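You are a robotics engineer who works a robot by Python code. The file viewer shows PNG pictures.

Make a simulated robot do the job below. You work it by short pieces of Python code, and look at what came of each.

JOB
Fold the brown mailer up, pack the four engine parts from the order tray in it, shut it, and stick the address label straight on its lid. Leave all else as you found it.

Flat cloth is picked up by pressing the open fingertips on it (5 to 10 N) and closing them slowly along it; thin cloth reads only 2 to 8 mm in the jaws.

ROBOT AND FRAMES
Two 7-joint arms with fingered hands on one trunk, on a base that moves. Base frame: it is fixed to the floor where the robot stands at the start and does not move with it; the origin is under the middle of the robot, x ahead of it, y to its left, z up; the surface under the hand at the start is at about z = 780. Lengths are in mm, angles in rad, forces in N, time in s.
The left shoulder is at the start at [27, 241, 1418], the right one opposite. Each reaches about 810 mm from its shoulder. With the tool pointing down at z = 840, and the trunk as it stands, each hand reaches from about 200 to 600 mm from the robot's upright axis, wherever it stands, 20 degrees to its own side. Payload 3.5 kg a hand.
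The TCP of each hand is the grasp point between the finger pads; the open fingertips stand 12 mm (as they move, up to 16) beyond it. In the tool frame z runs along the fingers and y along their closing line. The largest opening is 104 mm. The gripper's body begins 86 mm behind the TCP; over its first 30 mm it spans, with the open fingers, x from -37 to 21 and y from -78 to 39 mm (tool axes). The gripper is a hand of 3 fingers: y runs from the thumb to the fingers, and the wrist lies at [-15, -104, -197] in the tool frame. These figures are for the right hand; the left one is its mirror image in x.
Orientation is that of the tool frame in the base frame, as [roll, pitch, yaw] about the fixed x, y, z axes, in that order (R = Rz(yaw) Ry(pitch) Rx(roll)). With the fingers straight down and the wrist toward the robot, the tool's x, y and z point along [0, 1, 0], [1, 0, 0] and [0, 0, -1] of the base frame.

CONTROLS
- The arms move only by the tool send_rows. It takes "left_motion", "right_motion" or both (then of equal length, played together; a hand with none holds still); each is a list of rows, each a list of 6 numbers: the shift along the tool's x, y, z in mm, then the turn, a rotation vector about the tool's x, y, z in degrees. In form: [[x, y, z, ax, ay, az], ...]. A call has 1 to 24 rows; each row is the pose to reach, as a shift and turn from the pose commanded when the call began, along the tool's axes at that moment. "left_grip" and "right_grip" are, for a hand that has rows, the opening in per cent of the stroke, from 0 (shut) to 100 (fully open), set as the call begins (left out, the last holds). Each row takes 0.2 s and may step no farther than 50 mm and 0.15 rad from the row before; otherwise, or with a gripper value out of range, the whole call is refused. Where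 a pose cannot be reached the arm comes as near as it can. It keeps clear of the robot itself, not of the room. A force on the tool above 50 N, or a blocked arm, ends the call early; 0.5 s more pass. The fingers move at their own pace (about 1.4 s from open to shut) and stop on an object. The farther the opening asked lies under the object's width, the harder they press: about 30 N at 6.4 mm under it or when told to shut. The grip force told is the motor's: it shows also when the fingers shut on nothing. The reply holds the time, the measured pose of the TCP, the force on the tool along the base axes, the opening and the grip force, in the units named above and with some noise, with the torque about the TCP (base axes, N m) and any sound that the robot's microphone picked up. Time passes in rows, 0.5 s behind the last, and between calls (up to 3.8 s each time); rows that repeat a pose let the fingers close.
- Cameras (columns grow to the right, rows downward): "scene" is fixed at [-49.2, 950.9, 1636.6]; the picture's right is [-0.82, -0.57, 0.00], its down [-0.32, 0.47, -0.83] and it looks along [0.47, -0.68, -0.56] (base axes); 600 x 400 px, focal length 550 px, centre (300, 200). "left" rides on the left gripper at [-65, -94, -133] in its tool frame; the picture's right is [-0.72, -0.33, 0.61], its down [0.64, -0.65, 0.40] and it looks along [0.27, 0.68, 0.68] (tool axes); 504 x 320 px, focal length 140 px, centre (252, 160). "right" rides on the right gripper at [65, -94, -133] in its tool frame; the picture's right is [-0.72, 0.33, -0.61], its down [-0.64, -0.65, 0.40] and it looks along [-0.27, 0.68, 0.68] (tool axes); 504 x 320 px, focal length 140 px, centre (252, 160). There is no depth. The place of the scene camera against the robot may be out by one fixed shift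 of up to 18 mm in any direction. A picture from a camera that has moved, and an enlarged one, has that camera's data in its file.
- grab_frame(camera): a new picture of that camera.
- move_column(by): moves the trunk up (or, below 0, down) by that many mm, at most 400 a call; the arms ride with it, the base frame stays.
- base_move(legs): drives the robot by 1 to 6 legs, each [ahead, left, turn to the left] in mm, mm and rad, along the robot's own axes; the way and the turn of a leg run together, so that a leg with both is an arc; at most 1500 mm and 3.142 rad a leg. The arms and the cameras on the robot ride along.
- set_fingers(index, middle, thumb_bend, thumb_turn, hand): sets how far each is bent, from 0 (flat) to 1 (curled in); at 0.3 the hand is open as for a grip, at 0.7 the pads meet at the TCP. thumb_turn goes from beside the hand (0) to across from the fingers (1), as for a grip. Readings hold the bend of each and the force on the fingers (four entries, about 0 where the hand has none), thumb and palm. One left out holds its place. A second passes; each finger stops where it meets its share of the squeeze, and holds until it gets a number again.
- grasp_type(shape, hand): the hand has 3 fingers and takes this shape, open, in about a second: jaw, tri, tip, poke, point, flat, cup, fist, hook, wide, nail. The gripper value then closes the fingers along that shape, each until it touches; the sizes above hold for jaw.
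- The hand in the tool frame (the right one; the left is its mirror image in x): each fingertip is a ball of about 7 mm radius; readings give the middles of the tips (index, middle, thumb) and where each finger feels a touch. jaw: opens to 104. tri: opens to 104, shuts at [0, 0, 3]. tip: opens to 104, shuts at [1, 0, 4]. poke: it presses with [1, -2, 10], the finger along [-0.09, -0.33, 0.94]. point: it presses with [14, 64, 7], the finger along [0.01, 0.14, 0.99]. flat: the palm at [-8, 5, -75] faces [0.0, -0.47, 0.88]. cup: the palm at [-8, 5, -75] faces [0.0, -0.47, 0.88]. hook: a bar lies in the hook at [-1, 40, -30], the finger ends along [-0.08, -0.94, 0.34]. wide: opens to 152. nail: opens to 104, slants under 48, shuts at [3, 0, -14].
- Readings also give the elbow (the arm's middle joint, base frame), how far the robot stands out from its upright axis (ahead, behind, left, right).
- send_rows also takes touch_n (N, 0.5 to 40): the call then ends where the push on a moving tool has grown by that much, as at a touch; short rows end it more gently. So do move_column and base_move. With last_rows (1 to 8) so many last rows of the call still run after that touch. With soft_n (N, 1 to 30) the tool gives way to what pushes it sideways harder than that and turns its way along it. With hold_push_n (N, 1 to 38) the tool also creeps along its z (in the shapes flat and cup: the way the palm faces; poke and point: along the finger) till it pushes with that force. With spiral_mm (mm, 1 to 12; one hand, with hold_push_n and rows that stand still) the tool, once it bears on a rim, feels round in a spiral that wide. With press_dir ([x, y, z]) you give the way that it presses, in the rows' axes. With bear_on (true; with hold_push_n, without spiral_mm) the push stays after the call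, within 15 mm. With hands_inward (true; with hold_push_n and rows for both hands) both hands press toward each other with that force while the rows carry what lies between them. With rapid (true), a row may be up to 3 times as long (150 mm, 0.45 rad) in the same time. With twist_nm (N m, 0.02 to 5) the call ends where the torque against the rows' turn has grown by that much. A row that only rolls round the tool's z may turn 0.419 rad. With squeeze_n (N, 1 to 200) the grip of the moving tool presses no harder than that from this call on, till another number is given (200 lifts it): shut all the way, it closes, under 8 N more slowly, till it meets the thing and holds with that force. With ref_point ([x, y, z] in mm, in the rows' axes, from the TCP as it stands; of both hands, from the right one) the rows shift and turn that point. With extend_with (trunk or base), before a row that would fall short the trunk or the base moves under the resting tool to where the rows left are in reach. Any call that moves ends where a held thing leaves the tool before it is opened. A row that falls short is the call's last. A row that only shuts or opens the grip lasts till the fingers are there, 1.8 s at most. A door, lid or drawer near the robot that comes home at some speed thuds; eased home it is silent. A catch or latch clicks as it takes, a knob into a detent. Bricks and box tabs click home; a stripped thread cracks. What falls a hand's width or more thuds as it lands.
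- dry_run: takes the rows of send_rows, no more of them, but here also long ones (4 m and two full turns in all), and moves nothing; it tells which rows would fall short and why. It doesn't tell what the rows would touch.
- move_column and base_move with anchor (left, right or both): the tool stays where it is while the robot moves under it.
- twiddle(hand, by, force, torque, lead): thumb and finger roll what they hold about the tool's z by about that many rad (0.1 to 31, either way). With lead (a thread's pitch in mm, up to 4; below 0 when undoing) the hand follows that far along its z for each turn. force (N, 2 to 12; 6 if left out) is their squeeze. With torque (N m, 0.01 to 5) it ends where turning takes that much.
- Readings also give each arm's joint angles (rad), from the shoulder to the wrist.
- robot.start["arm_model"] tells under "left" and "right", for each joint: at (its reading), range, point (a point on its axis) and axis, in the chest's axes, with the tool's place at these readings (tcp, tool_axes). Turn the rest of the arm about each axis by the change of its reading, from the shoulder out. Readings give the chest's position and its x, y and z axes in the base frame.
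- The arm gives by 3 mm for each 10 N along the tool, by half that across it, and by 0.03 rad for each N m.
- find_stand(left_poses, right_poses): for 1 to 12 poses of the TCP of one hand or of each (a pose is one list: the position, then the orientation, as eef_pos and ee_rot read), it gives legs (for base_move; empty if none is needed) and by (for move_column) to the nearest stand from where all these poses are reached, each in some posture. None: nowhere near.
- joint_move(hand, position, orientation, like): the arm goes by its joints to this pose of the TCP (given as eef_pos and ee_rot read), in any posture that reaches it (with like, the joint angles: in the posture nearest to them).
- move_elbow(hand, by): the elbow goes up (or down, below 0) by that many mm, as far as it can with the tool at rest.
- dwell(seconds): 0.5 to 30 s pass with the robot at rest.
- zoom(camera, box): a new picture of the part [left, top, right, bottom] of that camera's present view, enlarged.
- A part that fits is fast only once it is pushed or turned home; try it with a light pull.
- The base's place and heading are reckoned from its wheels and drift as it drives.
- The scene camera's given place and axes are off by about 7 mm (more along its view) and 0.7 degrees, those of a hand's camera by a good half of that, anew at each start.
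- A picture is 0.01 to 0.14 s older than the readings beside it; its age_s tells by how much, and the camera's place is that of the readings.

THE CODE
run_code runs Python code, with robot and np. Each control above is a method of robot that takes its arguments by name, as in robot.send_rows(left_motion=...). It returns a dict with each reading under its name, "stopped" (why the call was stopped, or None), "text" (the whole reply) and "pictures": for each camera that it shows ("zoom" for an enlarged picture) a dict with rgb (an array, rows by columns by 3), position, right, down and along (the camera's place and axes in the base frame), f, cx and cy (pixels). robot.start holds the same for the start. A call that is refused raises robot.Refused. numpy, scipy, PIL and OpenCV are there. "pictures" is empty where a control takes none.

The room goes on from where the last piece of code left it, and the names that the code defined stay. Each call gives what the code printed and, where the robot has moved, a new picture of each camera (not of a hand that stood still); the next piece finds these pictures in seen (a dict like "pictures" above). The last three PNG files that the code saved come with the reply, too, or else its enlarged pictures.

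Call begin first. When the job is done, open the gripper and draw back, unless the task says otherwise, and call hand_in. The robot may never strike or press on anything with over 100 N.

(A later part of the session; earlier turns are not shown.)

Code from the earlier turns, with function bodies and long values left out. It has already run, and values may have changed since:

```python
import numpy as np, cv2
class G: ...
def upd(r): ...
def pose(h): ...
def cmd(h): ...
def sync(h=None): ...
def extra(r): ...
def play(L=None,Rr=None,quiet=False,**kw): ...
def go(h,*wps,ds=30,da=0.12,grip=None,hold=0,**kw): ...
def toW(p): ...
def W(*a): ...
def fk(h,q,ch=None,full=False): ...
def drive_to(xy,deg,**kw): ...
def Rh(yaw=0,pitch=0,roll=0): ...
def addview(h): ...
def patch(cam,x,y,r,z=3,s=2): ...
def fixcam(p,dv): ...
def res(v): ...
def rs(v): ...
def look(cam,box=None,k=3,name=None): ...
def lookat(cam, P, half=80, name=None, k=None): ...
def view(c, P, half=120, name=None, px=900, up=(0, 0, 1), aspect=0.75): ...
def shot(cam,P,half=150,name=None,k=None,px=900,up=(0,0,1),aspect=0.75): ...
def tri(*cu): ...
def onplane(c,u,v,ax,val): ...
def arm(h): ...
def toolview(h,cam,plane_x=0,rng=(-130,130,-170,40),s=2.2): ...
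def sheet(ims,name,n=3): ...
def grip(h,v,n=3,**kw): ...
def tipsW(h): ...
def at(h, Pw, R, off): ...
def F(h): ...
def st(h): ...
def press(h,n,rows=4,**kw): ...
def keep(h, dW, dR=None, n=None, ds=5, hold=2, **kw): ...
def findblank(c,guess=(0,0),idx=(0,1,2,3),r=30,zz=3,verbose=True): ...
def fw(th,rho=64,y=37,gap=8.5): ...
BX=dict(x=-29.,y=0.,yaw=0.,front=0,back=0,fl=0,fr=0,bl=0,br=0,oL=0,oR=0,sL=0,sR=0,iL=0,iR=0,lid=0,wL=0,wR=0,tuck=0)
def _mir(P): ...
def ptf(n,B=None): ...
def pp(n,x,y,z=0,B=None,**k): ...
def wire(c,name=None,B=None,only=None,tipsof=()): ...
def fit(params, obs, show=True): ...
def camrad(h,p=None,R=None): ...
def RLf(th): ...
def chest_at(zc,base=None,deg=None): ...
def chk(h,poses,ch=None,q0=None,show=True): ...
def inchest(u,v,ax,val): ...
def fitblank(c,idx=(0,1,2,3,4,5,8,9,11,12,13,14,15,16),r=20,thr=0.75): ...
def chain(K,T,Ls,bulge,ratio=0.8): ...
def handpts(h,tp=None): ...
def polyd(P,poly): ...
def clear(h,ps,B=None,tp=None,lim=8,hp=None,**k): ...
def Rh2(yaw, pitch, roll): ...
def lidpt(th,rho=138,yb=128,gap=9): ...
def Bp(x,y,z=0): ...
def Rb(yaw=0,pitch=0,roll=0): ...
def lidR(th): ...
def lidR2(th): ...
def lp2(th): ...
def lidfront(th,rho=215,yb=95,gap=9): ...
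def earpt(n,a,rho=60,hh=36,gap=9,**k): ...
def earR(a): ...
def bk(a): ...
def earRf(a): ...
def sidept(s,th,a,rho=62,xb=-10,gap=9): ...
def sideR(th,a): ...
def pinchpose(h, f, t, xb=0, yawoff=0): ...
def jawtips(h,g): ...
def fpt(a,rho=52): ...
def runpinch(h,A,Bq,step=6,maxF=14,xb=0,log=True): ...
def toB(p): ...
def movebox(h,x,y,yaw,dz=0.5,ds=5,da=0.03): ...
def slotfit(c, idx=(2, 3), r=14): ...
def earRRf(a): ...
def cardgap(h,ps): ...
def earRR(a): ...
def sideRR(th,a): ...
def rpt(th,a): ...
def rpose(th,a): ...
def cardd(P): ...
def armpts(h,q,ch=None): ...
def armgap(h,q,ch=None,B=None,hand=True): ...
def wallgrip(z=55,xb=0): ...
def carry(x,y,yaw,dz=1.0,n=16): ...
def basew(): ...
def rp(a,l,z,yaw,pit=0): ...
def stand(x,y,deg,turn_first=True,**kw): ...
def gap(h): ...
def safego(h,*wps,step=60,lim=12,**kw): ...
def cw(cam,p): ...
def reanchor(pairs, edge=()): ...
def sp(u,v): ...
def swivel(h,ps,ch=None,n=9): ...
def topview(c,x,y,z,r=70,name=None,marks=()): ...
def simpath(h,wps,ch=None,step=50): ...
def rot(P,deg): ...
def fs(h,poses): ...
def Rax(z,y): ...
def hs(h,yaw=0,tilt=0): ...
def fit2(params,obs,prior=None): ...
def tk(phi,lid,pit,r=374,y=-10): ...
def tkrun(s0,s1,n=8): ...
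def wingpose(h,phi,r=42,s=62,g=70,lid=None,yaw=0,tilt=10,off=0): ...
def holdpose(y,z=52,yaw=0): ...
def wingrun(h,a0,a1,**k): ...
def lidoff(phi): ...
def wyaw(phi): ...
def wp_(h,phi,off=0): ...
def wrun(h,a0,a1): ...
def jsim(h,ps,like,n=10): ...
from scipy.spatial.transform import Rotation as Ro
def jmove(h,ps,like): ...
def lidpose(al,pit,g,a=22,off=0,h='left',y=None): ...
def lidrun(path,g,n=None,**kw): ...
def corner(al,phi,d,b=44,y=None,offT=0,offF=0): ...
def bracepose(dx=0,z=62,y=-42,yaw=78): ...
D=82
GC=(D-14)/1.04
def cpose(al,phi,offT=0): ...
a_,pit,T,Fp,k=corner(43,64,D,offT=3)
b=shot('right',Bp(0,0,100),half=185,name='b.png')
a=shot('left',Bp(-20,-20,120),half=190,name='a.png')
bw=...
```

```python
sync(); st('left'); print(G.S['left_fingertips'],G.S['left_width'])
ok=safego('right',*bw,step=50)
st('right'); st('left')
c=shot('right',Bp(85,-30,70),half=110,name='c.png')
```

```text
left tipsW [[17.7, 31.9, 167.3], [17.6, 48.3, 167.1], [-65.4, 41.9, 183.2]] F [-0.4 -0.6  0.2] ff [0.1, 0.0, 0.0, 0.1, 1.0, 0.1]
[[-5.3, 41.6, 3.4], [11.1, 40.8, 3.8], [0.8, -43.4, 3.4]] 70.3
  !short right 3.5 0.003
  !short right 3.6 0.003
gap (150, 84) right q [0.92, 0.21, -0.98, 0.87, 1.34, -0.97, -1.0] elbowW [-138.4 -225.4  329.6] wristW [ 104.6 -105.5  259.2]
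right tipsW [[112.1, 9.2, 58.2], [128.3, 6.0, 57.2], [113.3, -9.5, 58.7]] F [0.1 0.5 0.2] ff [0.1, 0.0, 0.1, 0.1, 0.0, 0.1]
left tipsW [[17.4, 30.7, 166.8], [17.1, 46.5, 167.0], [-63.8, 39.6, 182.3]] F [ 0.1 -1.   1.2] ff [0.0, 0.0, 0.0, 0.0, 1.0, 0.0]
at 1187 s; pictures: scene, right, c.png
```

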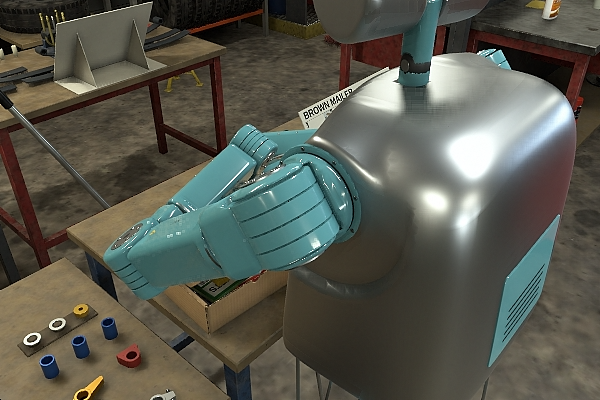

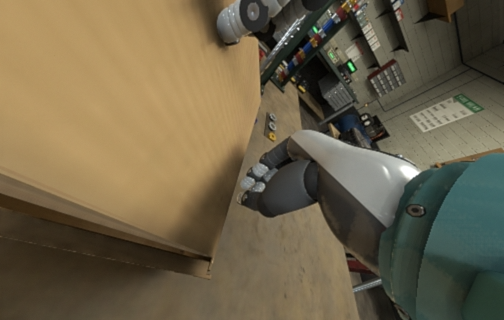

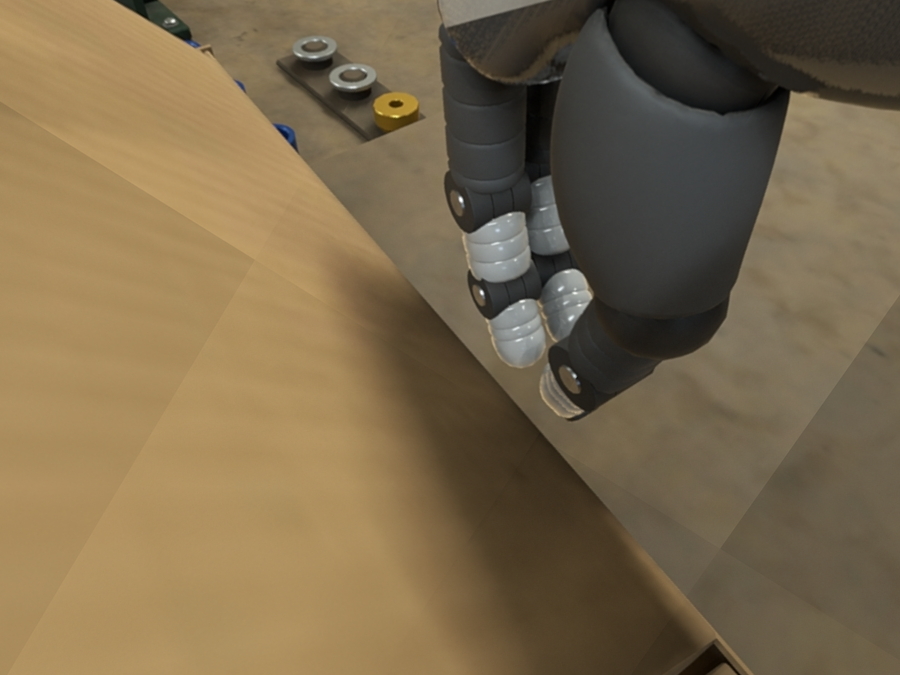

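```python
go('right',bracepose(-1),ds=3,quiet=True,hold=2); st('right')
D=84; GC=(D-14)/1.04
def cpose(al,phi,offT=0,b=44,offF=0):
    a_,pit,T,Fp,k=corner(al,phi,D,b=b,offT=offT,offF=offF); return lidpose(al,pit+0.5,GC,a=a_,off=offF)
r=go('left',cpose(45,62,6,b=40),cpose(43,62,5,b=46),cpose(43,68,0,b=46),ds=3,da=0.03,quiet=True,hold=1); print(r['stopped']); st('left'); print(G.S['left_width'])
a=shot('left',Bp(-40,-20,120),half=190,name='a.png')
c=shot('right',Bp(85,-30,70),half=110,name='c.png')
```

```text
right tipsW [[99.2, 9.0, 58.3], [115.4, 5.6, 57.3], [100.2, -9.7, 58.8]] F [1.4 0.4 0.1] ff [0.0, 0.0, 0.0, 0.1, 0.1, 0.1]
None
left tipsW [[11.5, 33.6, 164.4], [11.1, 49.3, 164.5], [-72.1, 41.9, 176.1]] F [ 0.5 -0.8  0.7] ff [0.1, 0.0, 0.1, 0.0, 1.1, 0.1]
67.9
at 1192 s; pictures: scene, right, left, a.png, c.png
```

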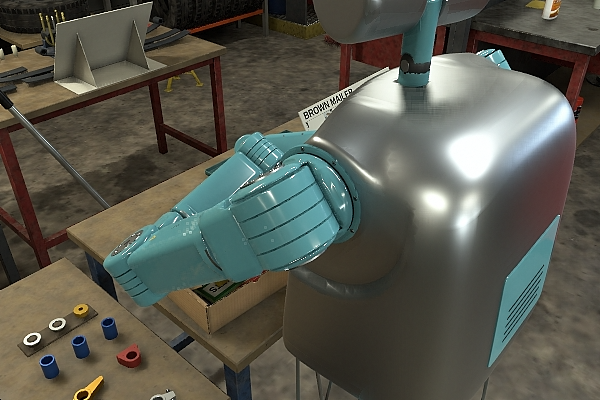

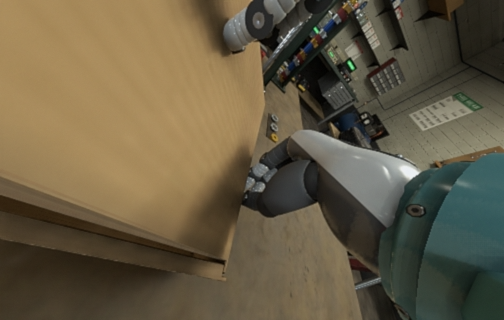

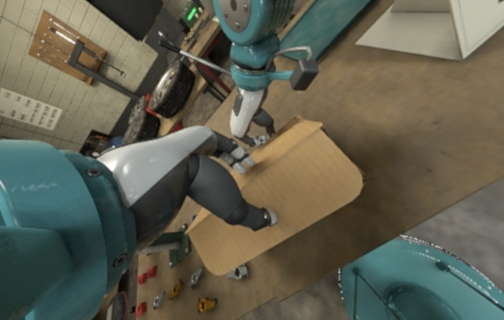

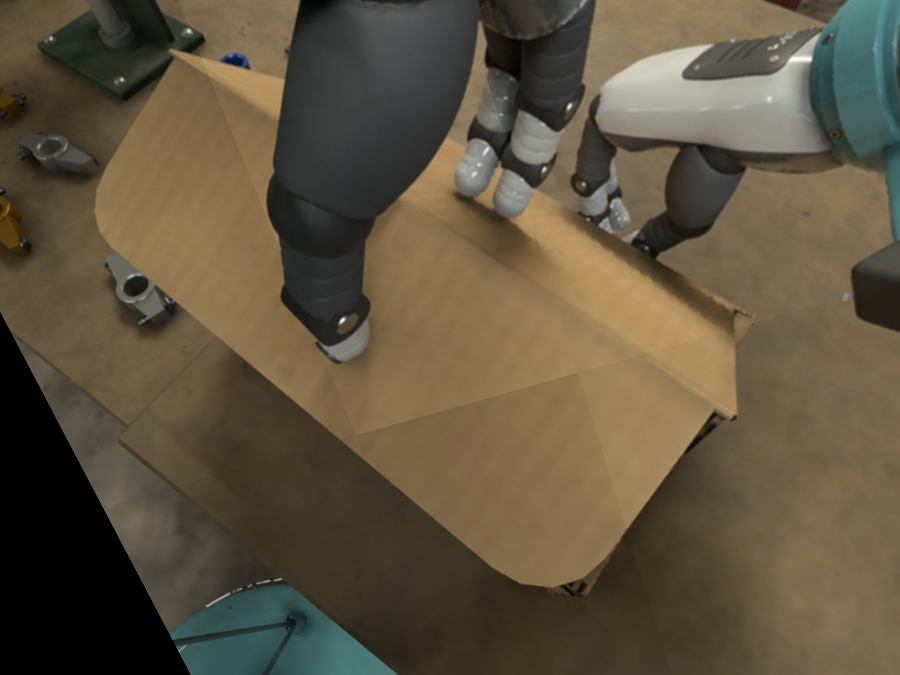

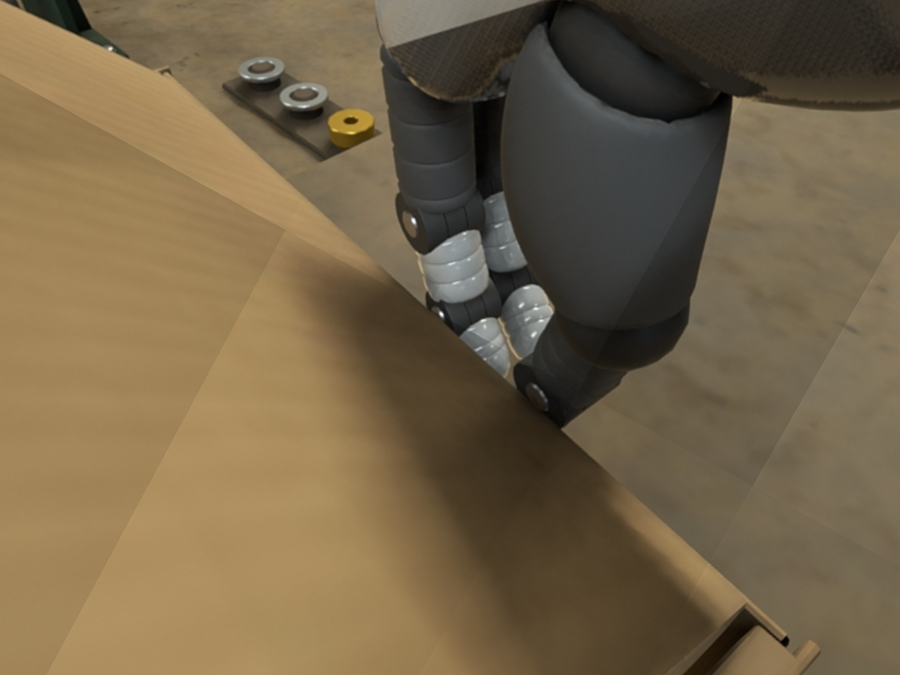

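```python
fit2(['x','y','yaw','lid','tuck'],[(a,'lid',318.3,114.3,169,50),(a,'lid',318.3,-114.3,737,416),(a,'back',160,-122.5,750,315),(a,'front',-158.7,-122.5,586,595),(c,'back',160,-122.5,788,640),(c,'back',160,122.5,168,69),(a,'tuck',390,-88,530,586),(a,'tuck',390,88,103,240)])
def thumb_on_tuck():
    R_,o=ptf('tuck',BX); return ((tipsW('left')[2]-o)@R_).round(1)
print(thumb_on_tuck(),[toB(p).round(1) for p in tipsW('left')],[toB(p).round(1) for p in tipsW('right')])
```

```text
{'x': 6.3, 'y': 48.6, 'yaw': -3.5, 'lid': 47.3, 'tuck': 61.2} res [5, 5, 2, -3, -2, -1, -9, 0, 7, 1, -6, 5, -31, -14, -2, 3]
[362.2 -11.5  -2.9] [array([  6.1, -14.6, 164.4]), array([  4.7,   1. , 164.5]), array([-77.9, -11.5, 176.1])] [array([ 95.3, -33.7,  58.6]), array([111.7, -36. ,  57.6]), array([ 97.5, -52.3,  59.1])]
at 1192 s; pictures: none, as the robot has not moved
```

```python
def crun(path,b=45):
    P=[]
    for A,B in zip(path[:-1],path[1:]):
        A,B=np.array(A,float),np.array(B,float); m=max(2,int(np.ceil(max(abs(B[0]-A[0])/1.0,abs(B[1]-A[1])/3))))
        for t in np.arange(1,m+1)/m:
            v=A+(B-A)*t; P.append(cpose(v[0],v[1],b=b))
    r=play(L=P+P[-1:],quiet=True); print(path[-1],r['stopped'],extra(r) if 'heard' in extra(r) else '',G.S['left_width']); st('left'); st('right'); return r
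r=crun([(43,68),(40,78),(37,90)])
if not r['stopped'] and np.linalg.norm(F('left'))<9: r=crun([(37,90),(33,106)])
a=shot('left',Bp(-60,-20,100),half=170,name='a.png')
b=shot('scene',Bp(-60,40,80),half=130,name='b.png')
```

```text
(37, 90) None  68.7
left tipsW [[7.1, 31.6, 149.8], [7.0, 47.3, 149.6], [-77.1, 41.5, 146.3]] F [-1.6 -0.7  1.6] ff [0.0, 0.0, 0.1, 0.0, 2.4, 0.0]
right tipsW [[99.3, 9.1, 58.6], [115.5, 5.7, 57.6], [100.3, -9.6, 59.1]] F [0.1 0.2 0. ] ff [0.0, 0.0, 0.1, 0.1, 0.0, 0.0]
(33, 106) None  68.6
left tipsW [[12.7, 32.0, 137.4], [12.7, 47.7, 137.1], [-69.9, 42.2, 127.7]] F [-3.4 -0.   1.6] ff [0.0, 0.1, 0.0, 0.1, 4.0, 0.1]
right tipsW [[99.5, 8.9, 58.8], [115.7, 5.6, 57.8], [101.4, -9.4, 59.3]] F [ 2.  -0.  -0.2] ff [0.0, 0.0, 0.0, 0.1, 1.4, 0.0]
at 1196 s; pictures: scene, left, a.png, b.png
```

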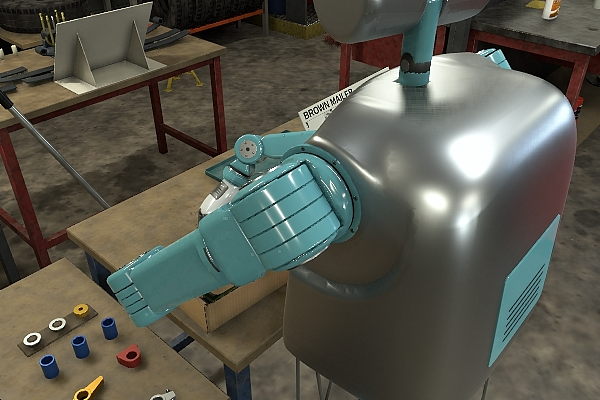

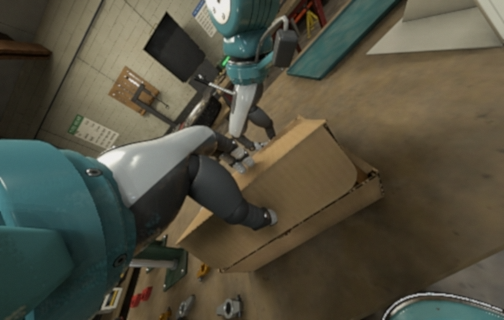

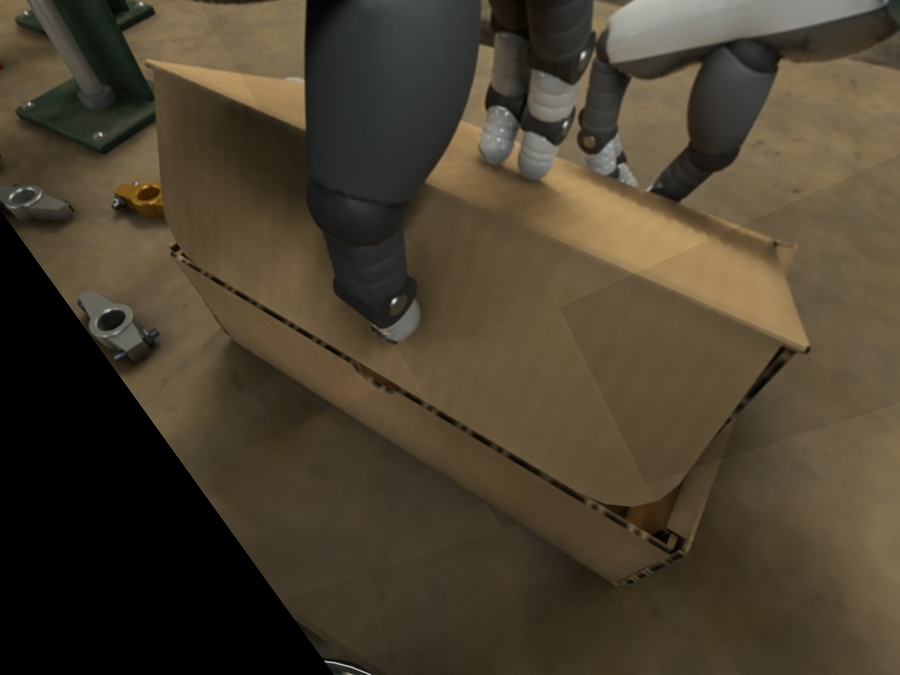

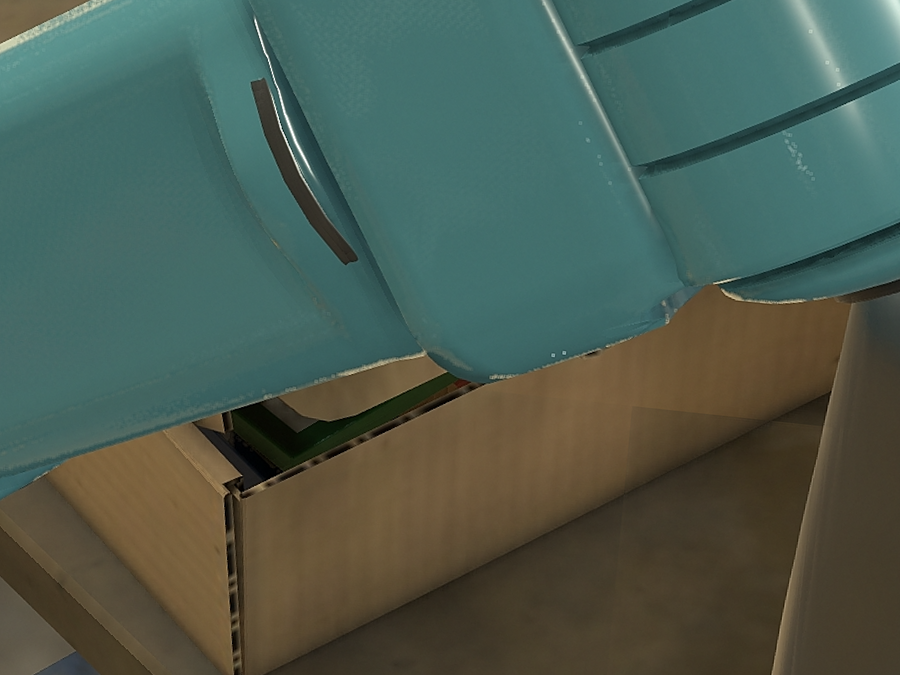

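```python
BX.update(lid=57.,tuck=104.)
fit2(['x','y','yaw','lid','tuck','back'],[(a,'lid',318.3,114.3,148,62),(a,'lid',318.3,-114.3,808,348),(a,'back',160,-122.5,792,246),(a,'front',-158.7,-122.5,686,551),(a,'front',-158.7,122.5,172,251),(a,'base',-81.4,-122.5,618,584),(a,'base',-81.4,122.5,232,338),(a,'tuck',385,-103,655,502)])
print('tip',toB(pp('tuck',390,0,-1.5)),'wall top inner',toB(pp('front',-158.7,50,1.5)),thumb_on_tuck(),'cam',toB(toW(G.S['pictures']['left']['position'])) if 'left' in G.S.get('pictures',{}) else '')
wire(a,'a.png',only=('lid','tuck','front')); wire(b,'b.png',only=('lid','tuck','front'))
c=shot('left',Bp(-80,-80,85),half=55,name='c.png')
```

```text
{'x': 10.5, 'y': 48.7, 'yaw': -3.4, 'lid': 57.5, 'tuck': 96.6, 'back': 91.7} res [2, 3, 7, 0, -5, 2, -9, 0, 4, 8, -1, -2, 5, 6, -14, -1]
tip [-87.7   0.   96.4] wall top inner [-82.5  50.   78.9] [358.2 -11.2  -7.2] cam [-262.6 -406.1  410.6]
at 1196 s; pictures: a.png, b.png, c.png
```

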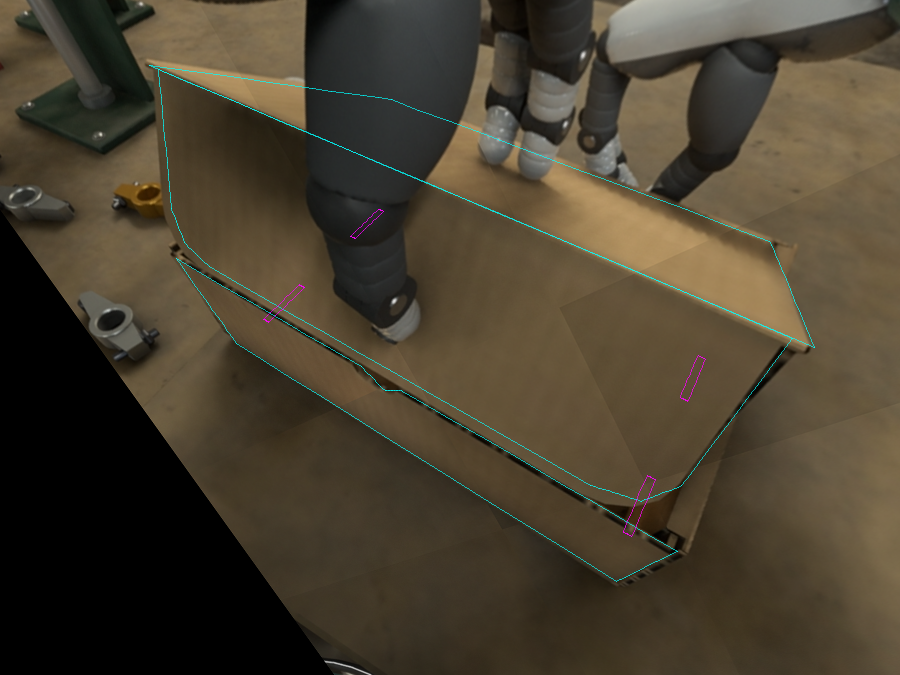

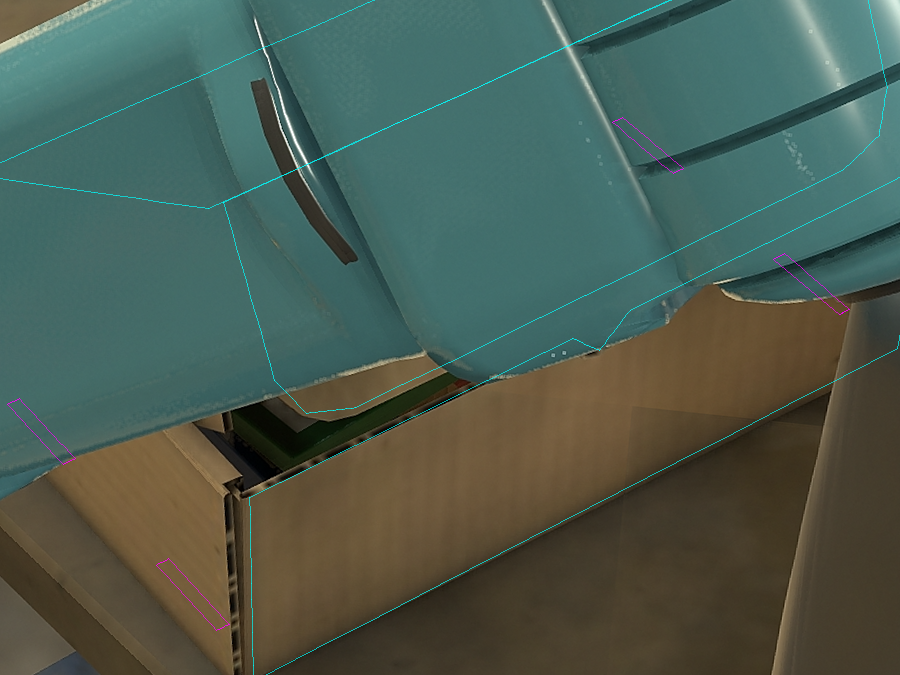

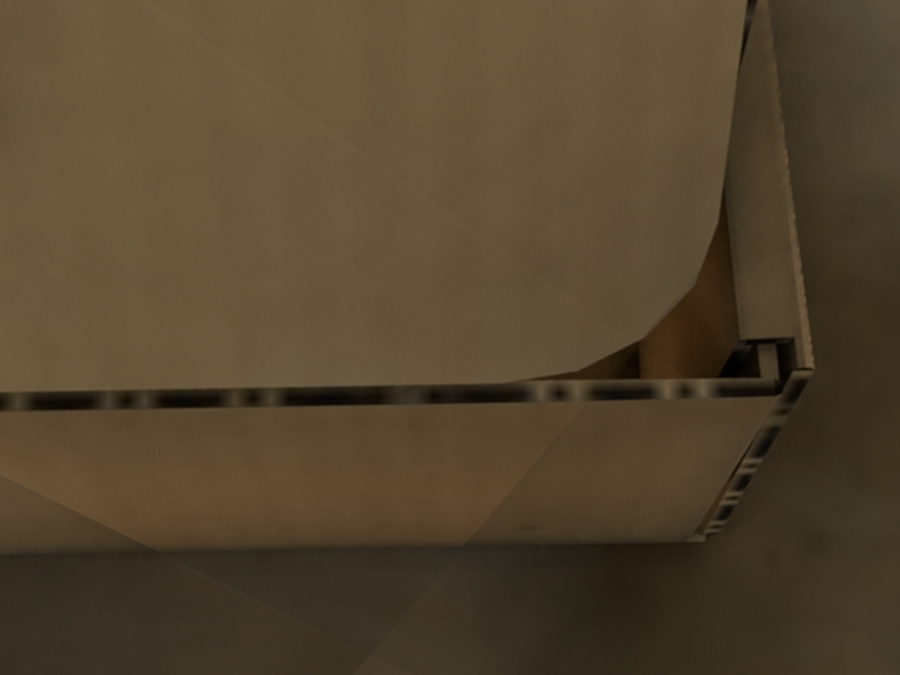

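```python
def cp(al,phi): return cpose(al,phi,b=40)
ref=cp(30.8,96.6); dP=cmd('left')[0]-ref[0]; print(dP, np.degrees(Ro.from_matrix(cmd('left')[1].T@ref[1]).as_rotvec()))
def crun2(path):
    P=[]
    for A,B in zip(path[:-1],path[1:]):
        A,B=np.array(A,float),np.array(B,float); m=max(3,int(np.ceil(max(abs(B[0]-A[0])/0.8,abs(B[1]-A[1])/2))))
        for t in np.arange(1,m+1)/m:
            v=A+(B-A)*t; p,R=cp(*v); P.append((p+dP,R))
    r=play(L=P+P[-1:],quiet=True); print(path[-1],r['stopped'],extra(r) if 'heard' in extra(r) else '',G.S['left_width']); st('left'); st('right'); return r
r=crun2([(30.8,96.6),(30.5,109)])
a=shot('left',Bp(-60,-20,100),half=170,name='a.png')
c=shot('left',Bp(-80,-80,85),half=55,name='c.png')
b=shot('scene',Bp(-70,90,85),half=70,name='b.png')
```

```text
[ 3.7 -1.  -0.9] [ 2.   0.  -0.2]
(30.5, 109) None  69.1
left tipsW [[19.1, 30.7, 131.7], [18.9, 46.4, 131.5], [-63.8, 40.5, 123.8]] F [-4.3  0.   2.8] ff [0.3, 1.9, 0.0, 0.0, 4.6, 0.0]
right tipsW [[100.4, 10.0, 58.1], [116.6, 6.7, 57.1], [100.3, -8.5, 58.3]] F [ 2.2  0.2 -0.4] ff [0.0, 0.0, 0.0, 0.0, 2.9, 0.1]
at 1198 s; pictures: scene, left, a.png, c.png, b.png
```

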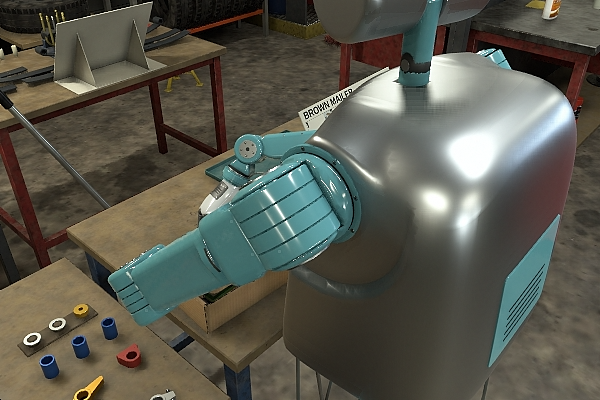

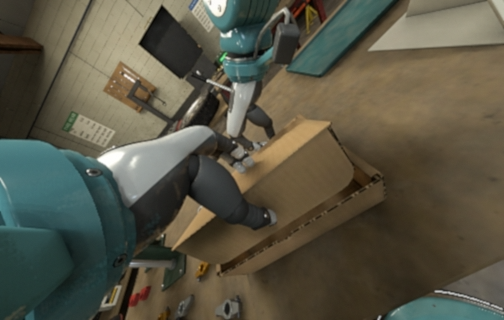

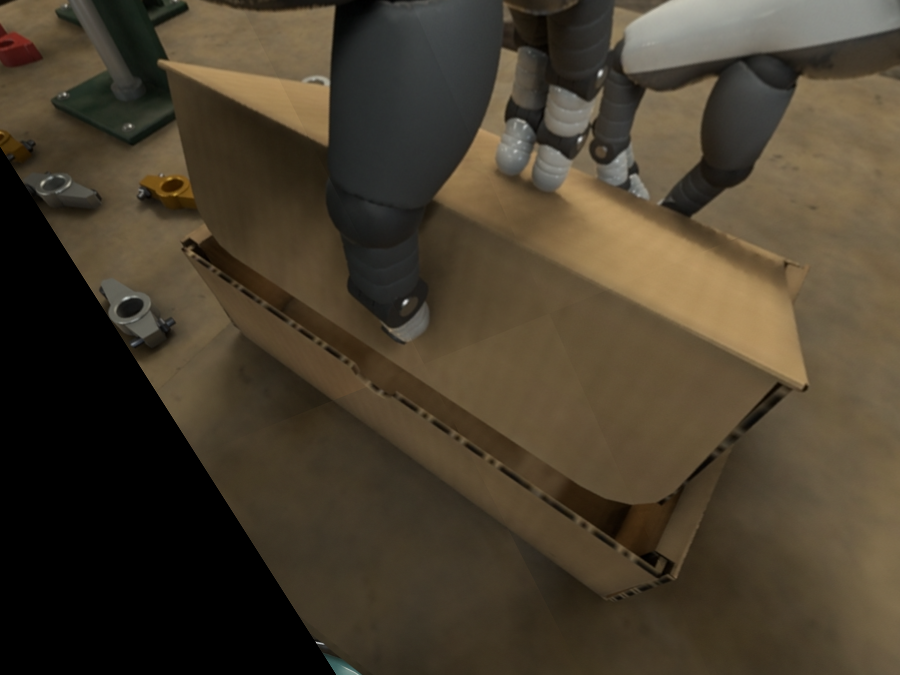

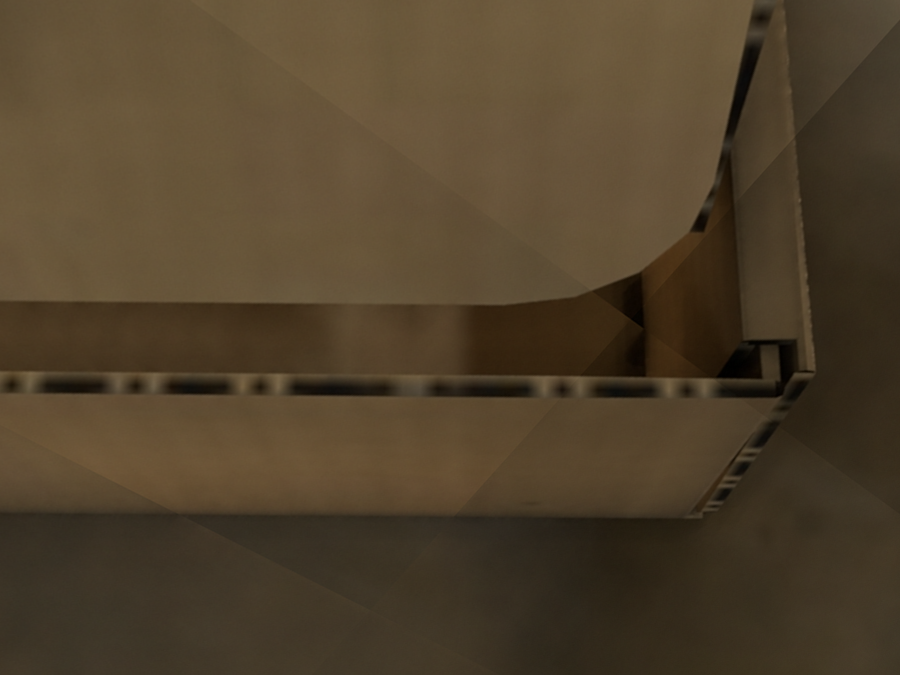

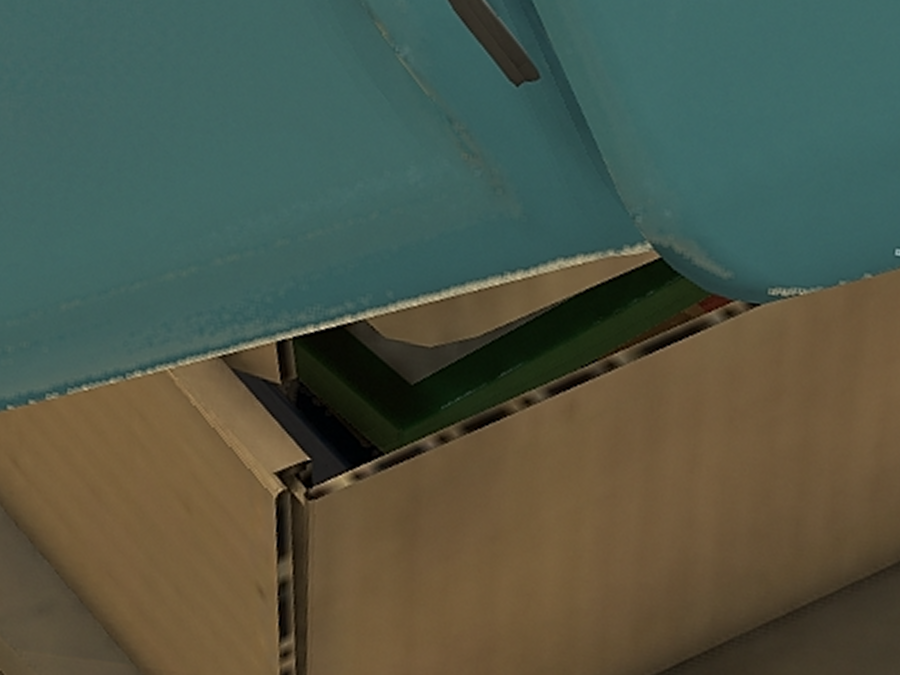

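```python
def ray_xz(c,u,v):
    p1=toB(onplane(c,u,v,2,60.)); p2=toB(onplane(c,u,v,2,120.)); return np.array([p1[0],p1[2]]),np.array([p2[0],p2[2]])
def isect(l1,l2):
    A=np.c_[l1[1]-l1[0],-(l2[1]-l2[0])]; t=np.linalg.solve(A,l2[0]-l1[0]); return l1[0]+t[0]*(l1[1]-l1[0])
print('wall',ray_xz(c,450,376),ray_xz(b,500,404))
print('tip',ray_xz(c,450,304),ray_xz(b,500,325))
print(isect(ray_xz(c,450,376),ray_xz(b,500,404)),isect(ray_xz(c,450,304),ray_xz(b,500,325)))
```

```text
wall (array([-76.3,  60. ]), array([-97.1, 120. ])) (array([-65.1,  60. ]), array([-117.,  120.]))
tip (array([-65.5,  60. ]), array([-89.6, 120. ])) (array([-49.8,  60. ]), array([-102.8,  120. ]))
[-83.8  81.7] [-78.7  92.7]
at 1198 s; pictures: none, as the robot has not moved
```

```python
r=crun2([(30.5,109),(25.5,110)])
c=shot('left',Bp(-80,-80,85),half=55,name='c.png')
if not r['stopped'] and F('left')[2]<6:
    r=crun2([(25.5,110),(20,109)])
a=shot('left',Bp(-60,-20,100),half=170,name='a.png')
b=shot('scene',Bp(-70,90,85),half=70,name='b.png')
```

```text
(25.5, 110) None  67.3
left tipsW [[17.8, 30.8, 124.9], [19.5, 47.3, 124.3], [-62.2, 41.6, 109.0]] F [-2.6 -0.2  2.7] ff [0.4, 2.2, 0.0, 0.0, 3.4, 0.1]
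right tipsW [[100.6, 9.8, 57.9], [116.8, 6.4, 56.9], [101.7, -8.7, 59.6]] F [ 2.6 -0.5 -0.1] ff [0.0, 0.0, 0.0, 0.1, 2.8, 0.0]
(20, 109) None  69.2
left tipsW [[12.8, 31.8, 116.6], [12.5, 47.7, 116.2], [-66.9, 42.3, 94.4]] F [-1.5  0.   1.9] ff [0.2, 1.9, 0.0, 0.0, 3.4, 0.0]
right tipsW [[100.3, 9.8, 58.0], [116.5, 6.5, 57.0], [100.8, -8.5, 58.7]] F [ 2.6 -0.2  0. ] ff [0.1, 0.0, 0.0, 0.1, 2.5, 0.0]
at 1202 s; pictures: scene, left, c.png, a.png, b.png
```

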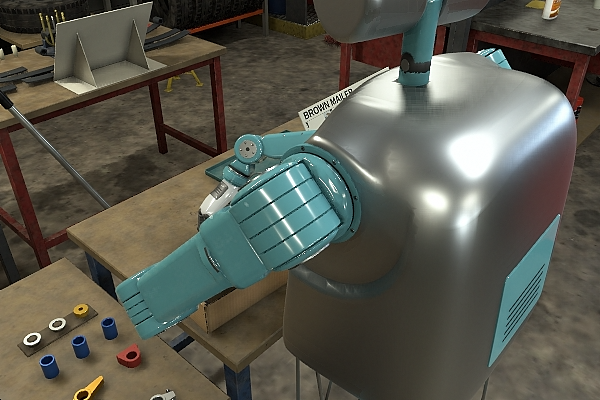

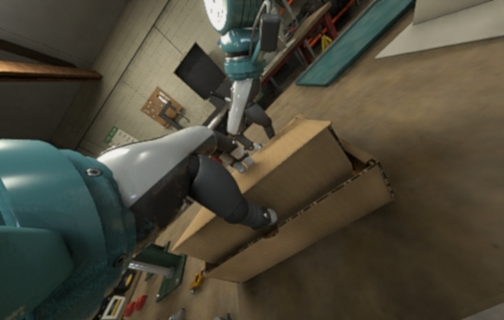

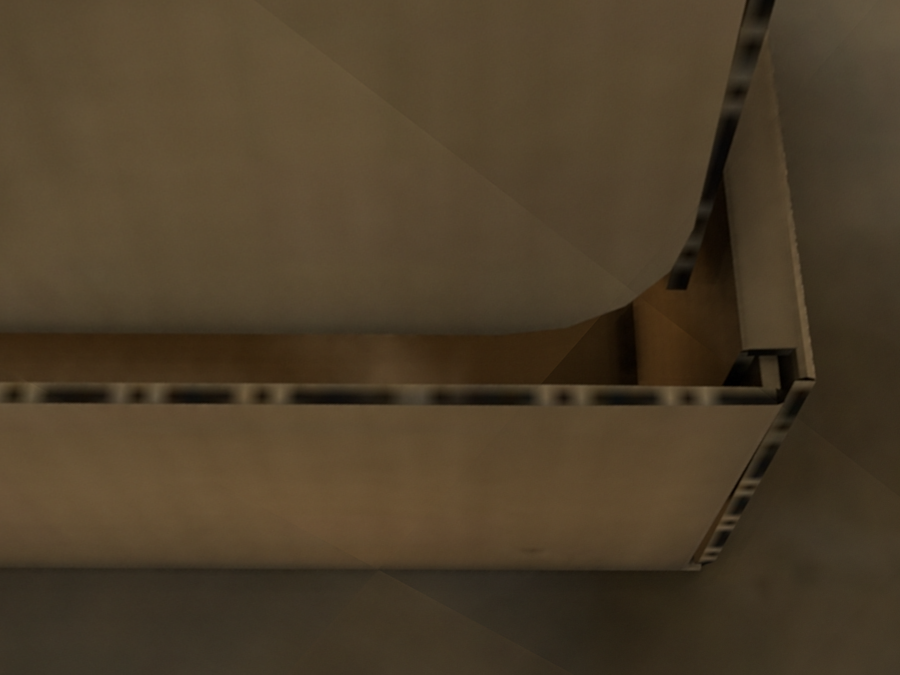

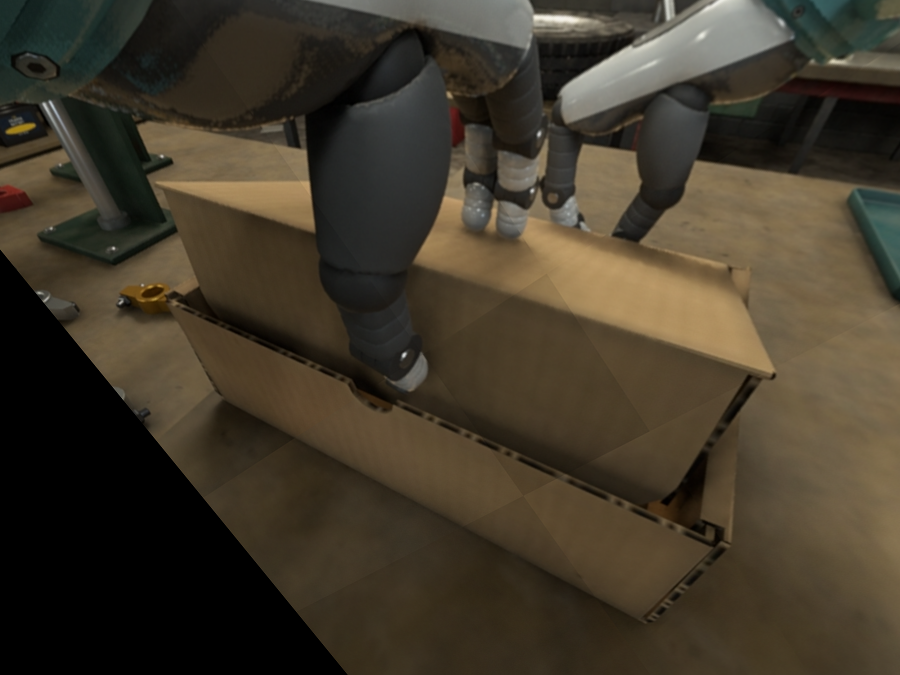

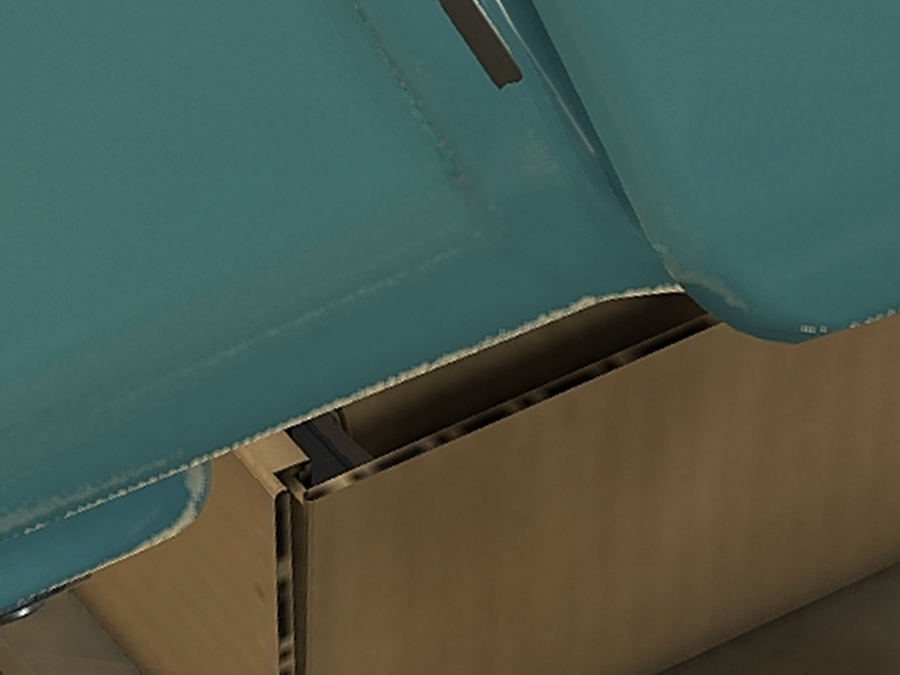

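```python
a_,pit,T,Fp,k=corner(20,109,D,b=40); print(a_,pit)
def lp(al,pit,g,a,off=0):
    p,R=lidpose(al,pit,g,a=a,off=off); return (p+dP,R)
r=play(L=[lp(19.7,pit-2,GC,a_-2),lp(19.3,pit-5,GC,a_-5),lp(19,pit-8,GC,a_-8),lp(19,pit-8,GC,a_-8)],quiet=True); st('left')
r=play(L=[lp(19,pit-9,74,a_-8),lp(19,pit-10,80,a_-8),lp(19,pit-10,80,a_-8)],left_grip=80,quiet=True); print(r['stopped']); st('left'); print(G.S['left_width'])
c=shot('left',Bp(-60,-20,100),half=170,name='c.png')
P=[lp(al,np.interp(al,[8,19],[-6,pit-10]),80,a_-8) for al in np.linspace(19,8,12)[1:]]
if np.linalg.norm(F('left'))<8:
    r=play(L=P+P[-1:],quiet=True); print(r['stopped'],extra(r)); st('left'); st('right')
a=shot('left',Bp(-60,-20,80),half=170,name='a.png')
```

```text
73.15004023717732 15.759329969623986
left tipsW [[6.4, 33.5, 117.0], [6.6, 47.9, 118.2], [-72.7, 42.1, 108.8]] F [1.4 0.3 2.4] ff [0.1, 2.8, 0.1, 0.0, 0.1, 0.0]
None
left tipsW [[6.3, 31.9, 118.6], [6.4, 48.3, 118.3], [-91.4, 43.0, 108.8]] F [-0.8 -0.3  0. ] ff [0.0, 0.0, 0.0, 0.0, 0.0, 0.0]
84.2
None left joints allow a turn about the tool's z of: [3.142, -0.698]
left tipsW [[1.7, 32.5, 100.1], [1.7, 49.1, 100.2], [-95.9, 43.0, 111.1]] F [2.  0.5 1.8] ff [0.0, 2.1, 0.0, 0.0, 0.0, 0.1]
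right tipsW [[100.2, 9.8, 57.7], [116.4, 6.4, 56.7], [99.4, -9.1, 59.4]] F [-0.1  0.6  0.5] ff [0.1, 0.0, 0.0, 0.1, 0.0, 0.0]
at 1207 s; pictures: scene, left, c.png, a.png
```

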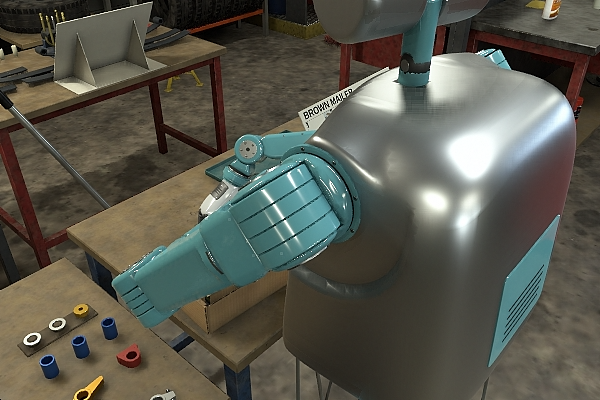

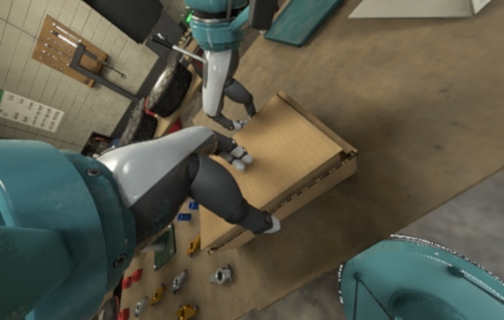

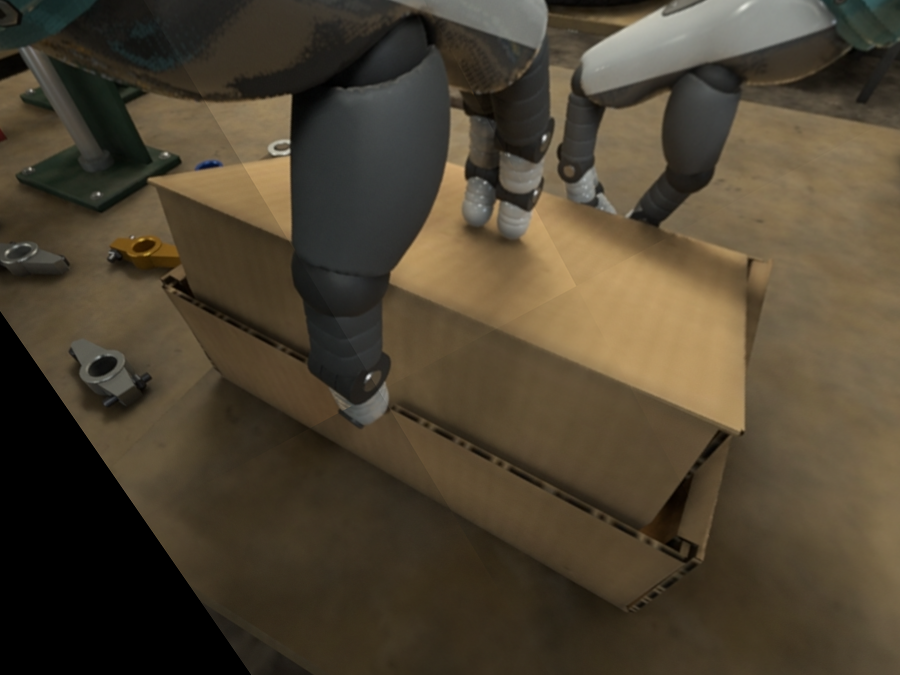

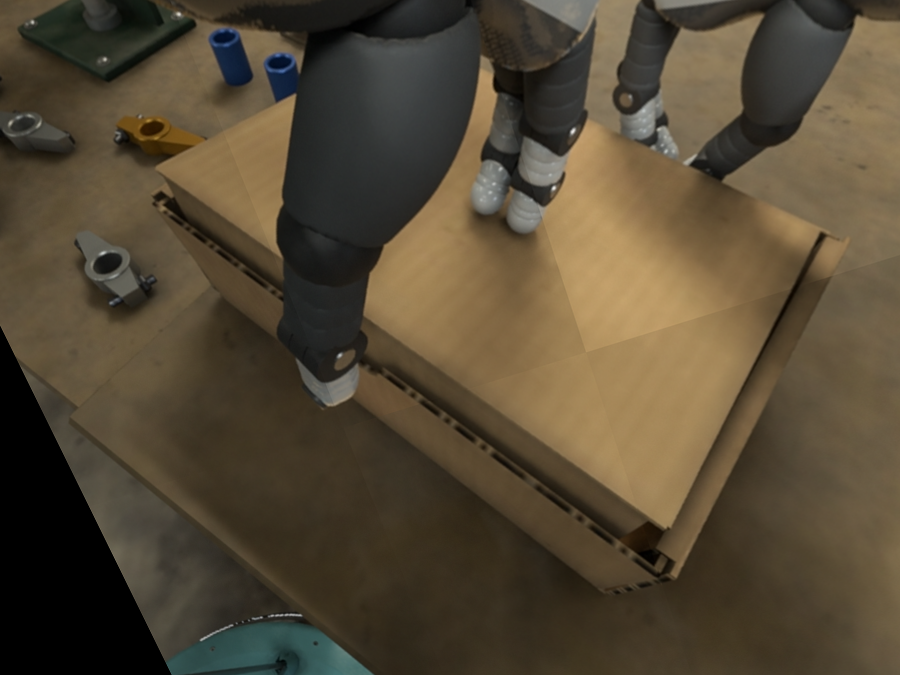

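```python
P=[lp(al,-6,80,a_-8) for al in np.linspace(8,-4,13)[1:]]
r=play(L=P,quiet=True,touch_n=6); print(r['stopped'],extra(r)); st('left')
r=robot.dwell(seconds=1.5); upd(r); st('left')
c=shot('left',Bp(-60,-20,80),half=170,name='c.png')
keep('left',[0,0,30],ds=3); st('left')
a=shot('left',Bp(-40,-20,80),half=190,name='a.png')
b=shot('right',Bp(20,-100,80),half=120,name='b.png')
```

```text
stopped in row 12 (left hand): the force on the tool changed by as much as was asked; the commanded pose now lies on the row's line, as far along as the tool got left joints allow a turn about the tool's z of: [2.967, -2.094] | stopped in row 12 (left hand): the force on the tool changed by as much as was asked; the commanded pose now lies on the row's line, as far along as the tool got
left tipsW [[0.1, 32.3, 86.3], [-0.1, 48.3, 86.7], [-97.6, 42.6, 97.1]] F [-1.5 -0.5  2.3] ff [0.0, 2.2, 0.1, 0.0, 0.0, 0.1]
left tipsW [[0.3, 32.3, 86.8], [0.1, 48.3, 87.2], [-97.4, 42.6, 97.6]] F [-1.1  0.5  2.5] ff [0.0, 2.5, 0.1, 0.1, 0.0, 0.0]
left tipsW [[-0.2, 32.9, 116.1], [-0.3, 48.9, 116.5], [-97.8, 43.6, 127.3]] F [ 0.5 -0.  -0.2] ff [0.0, 0.0, 0.1, 0.0, 0.0, 0.0]
at 1214 s; pictures: scene, left, c.png, a.png, b.png
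```

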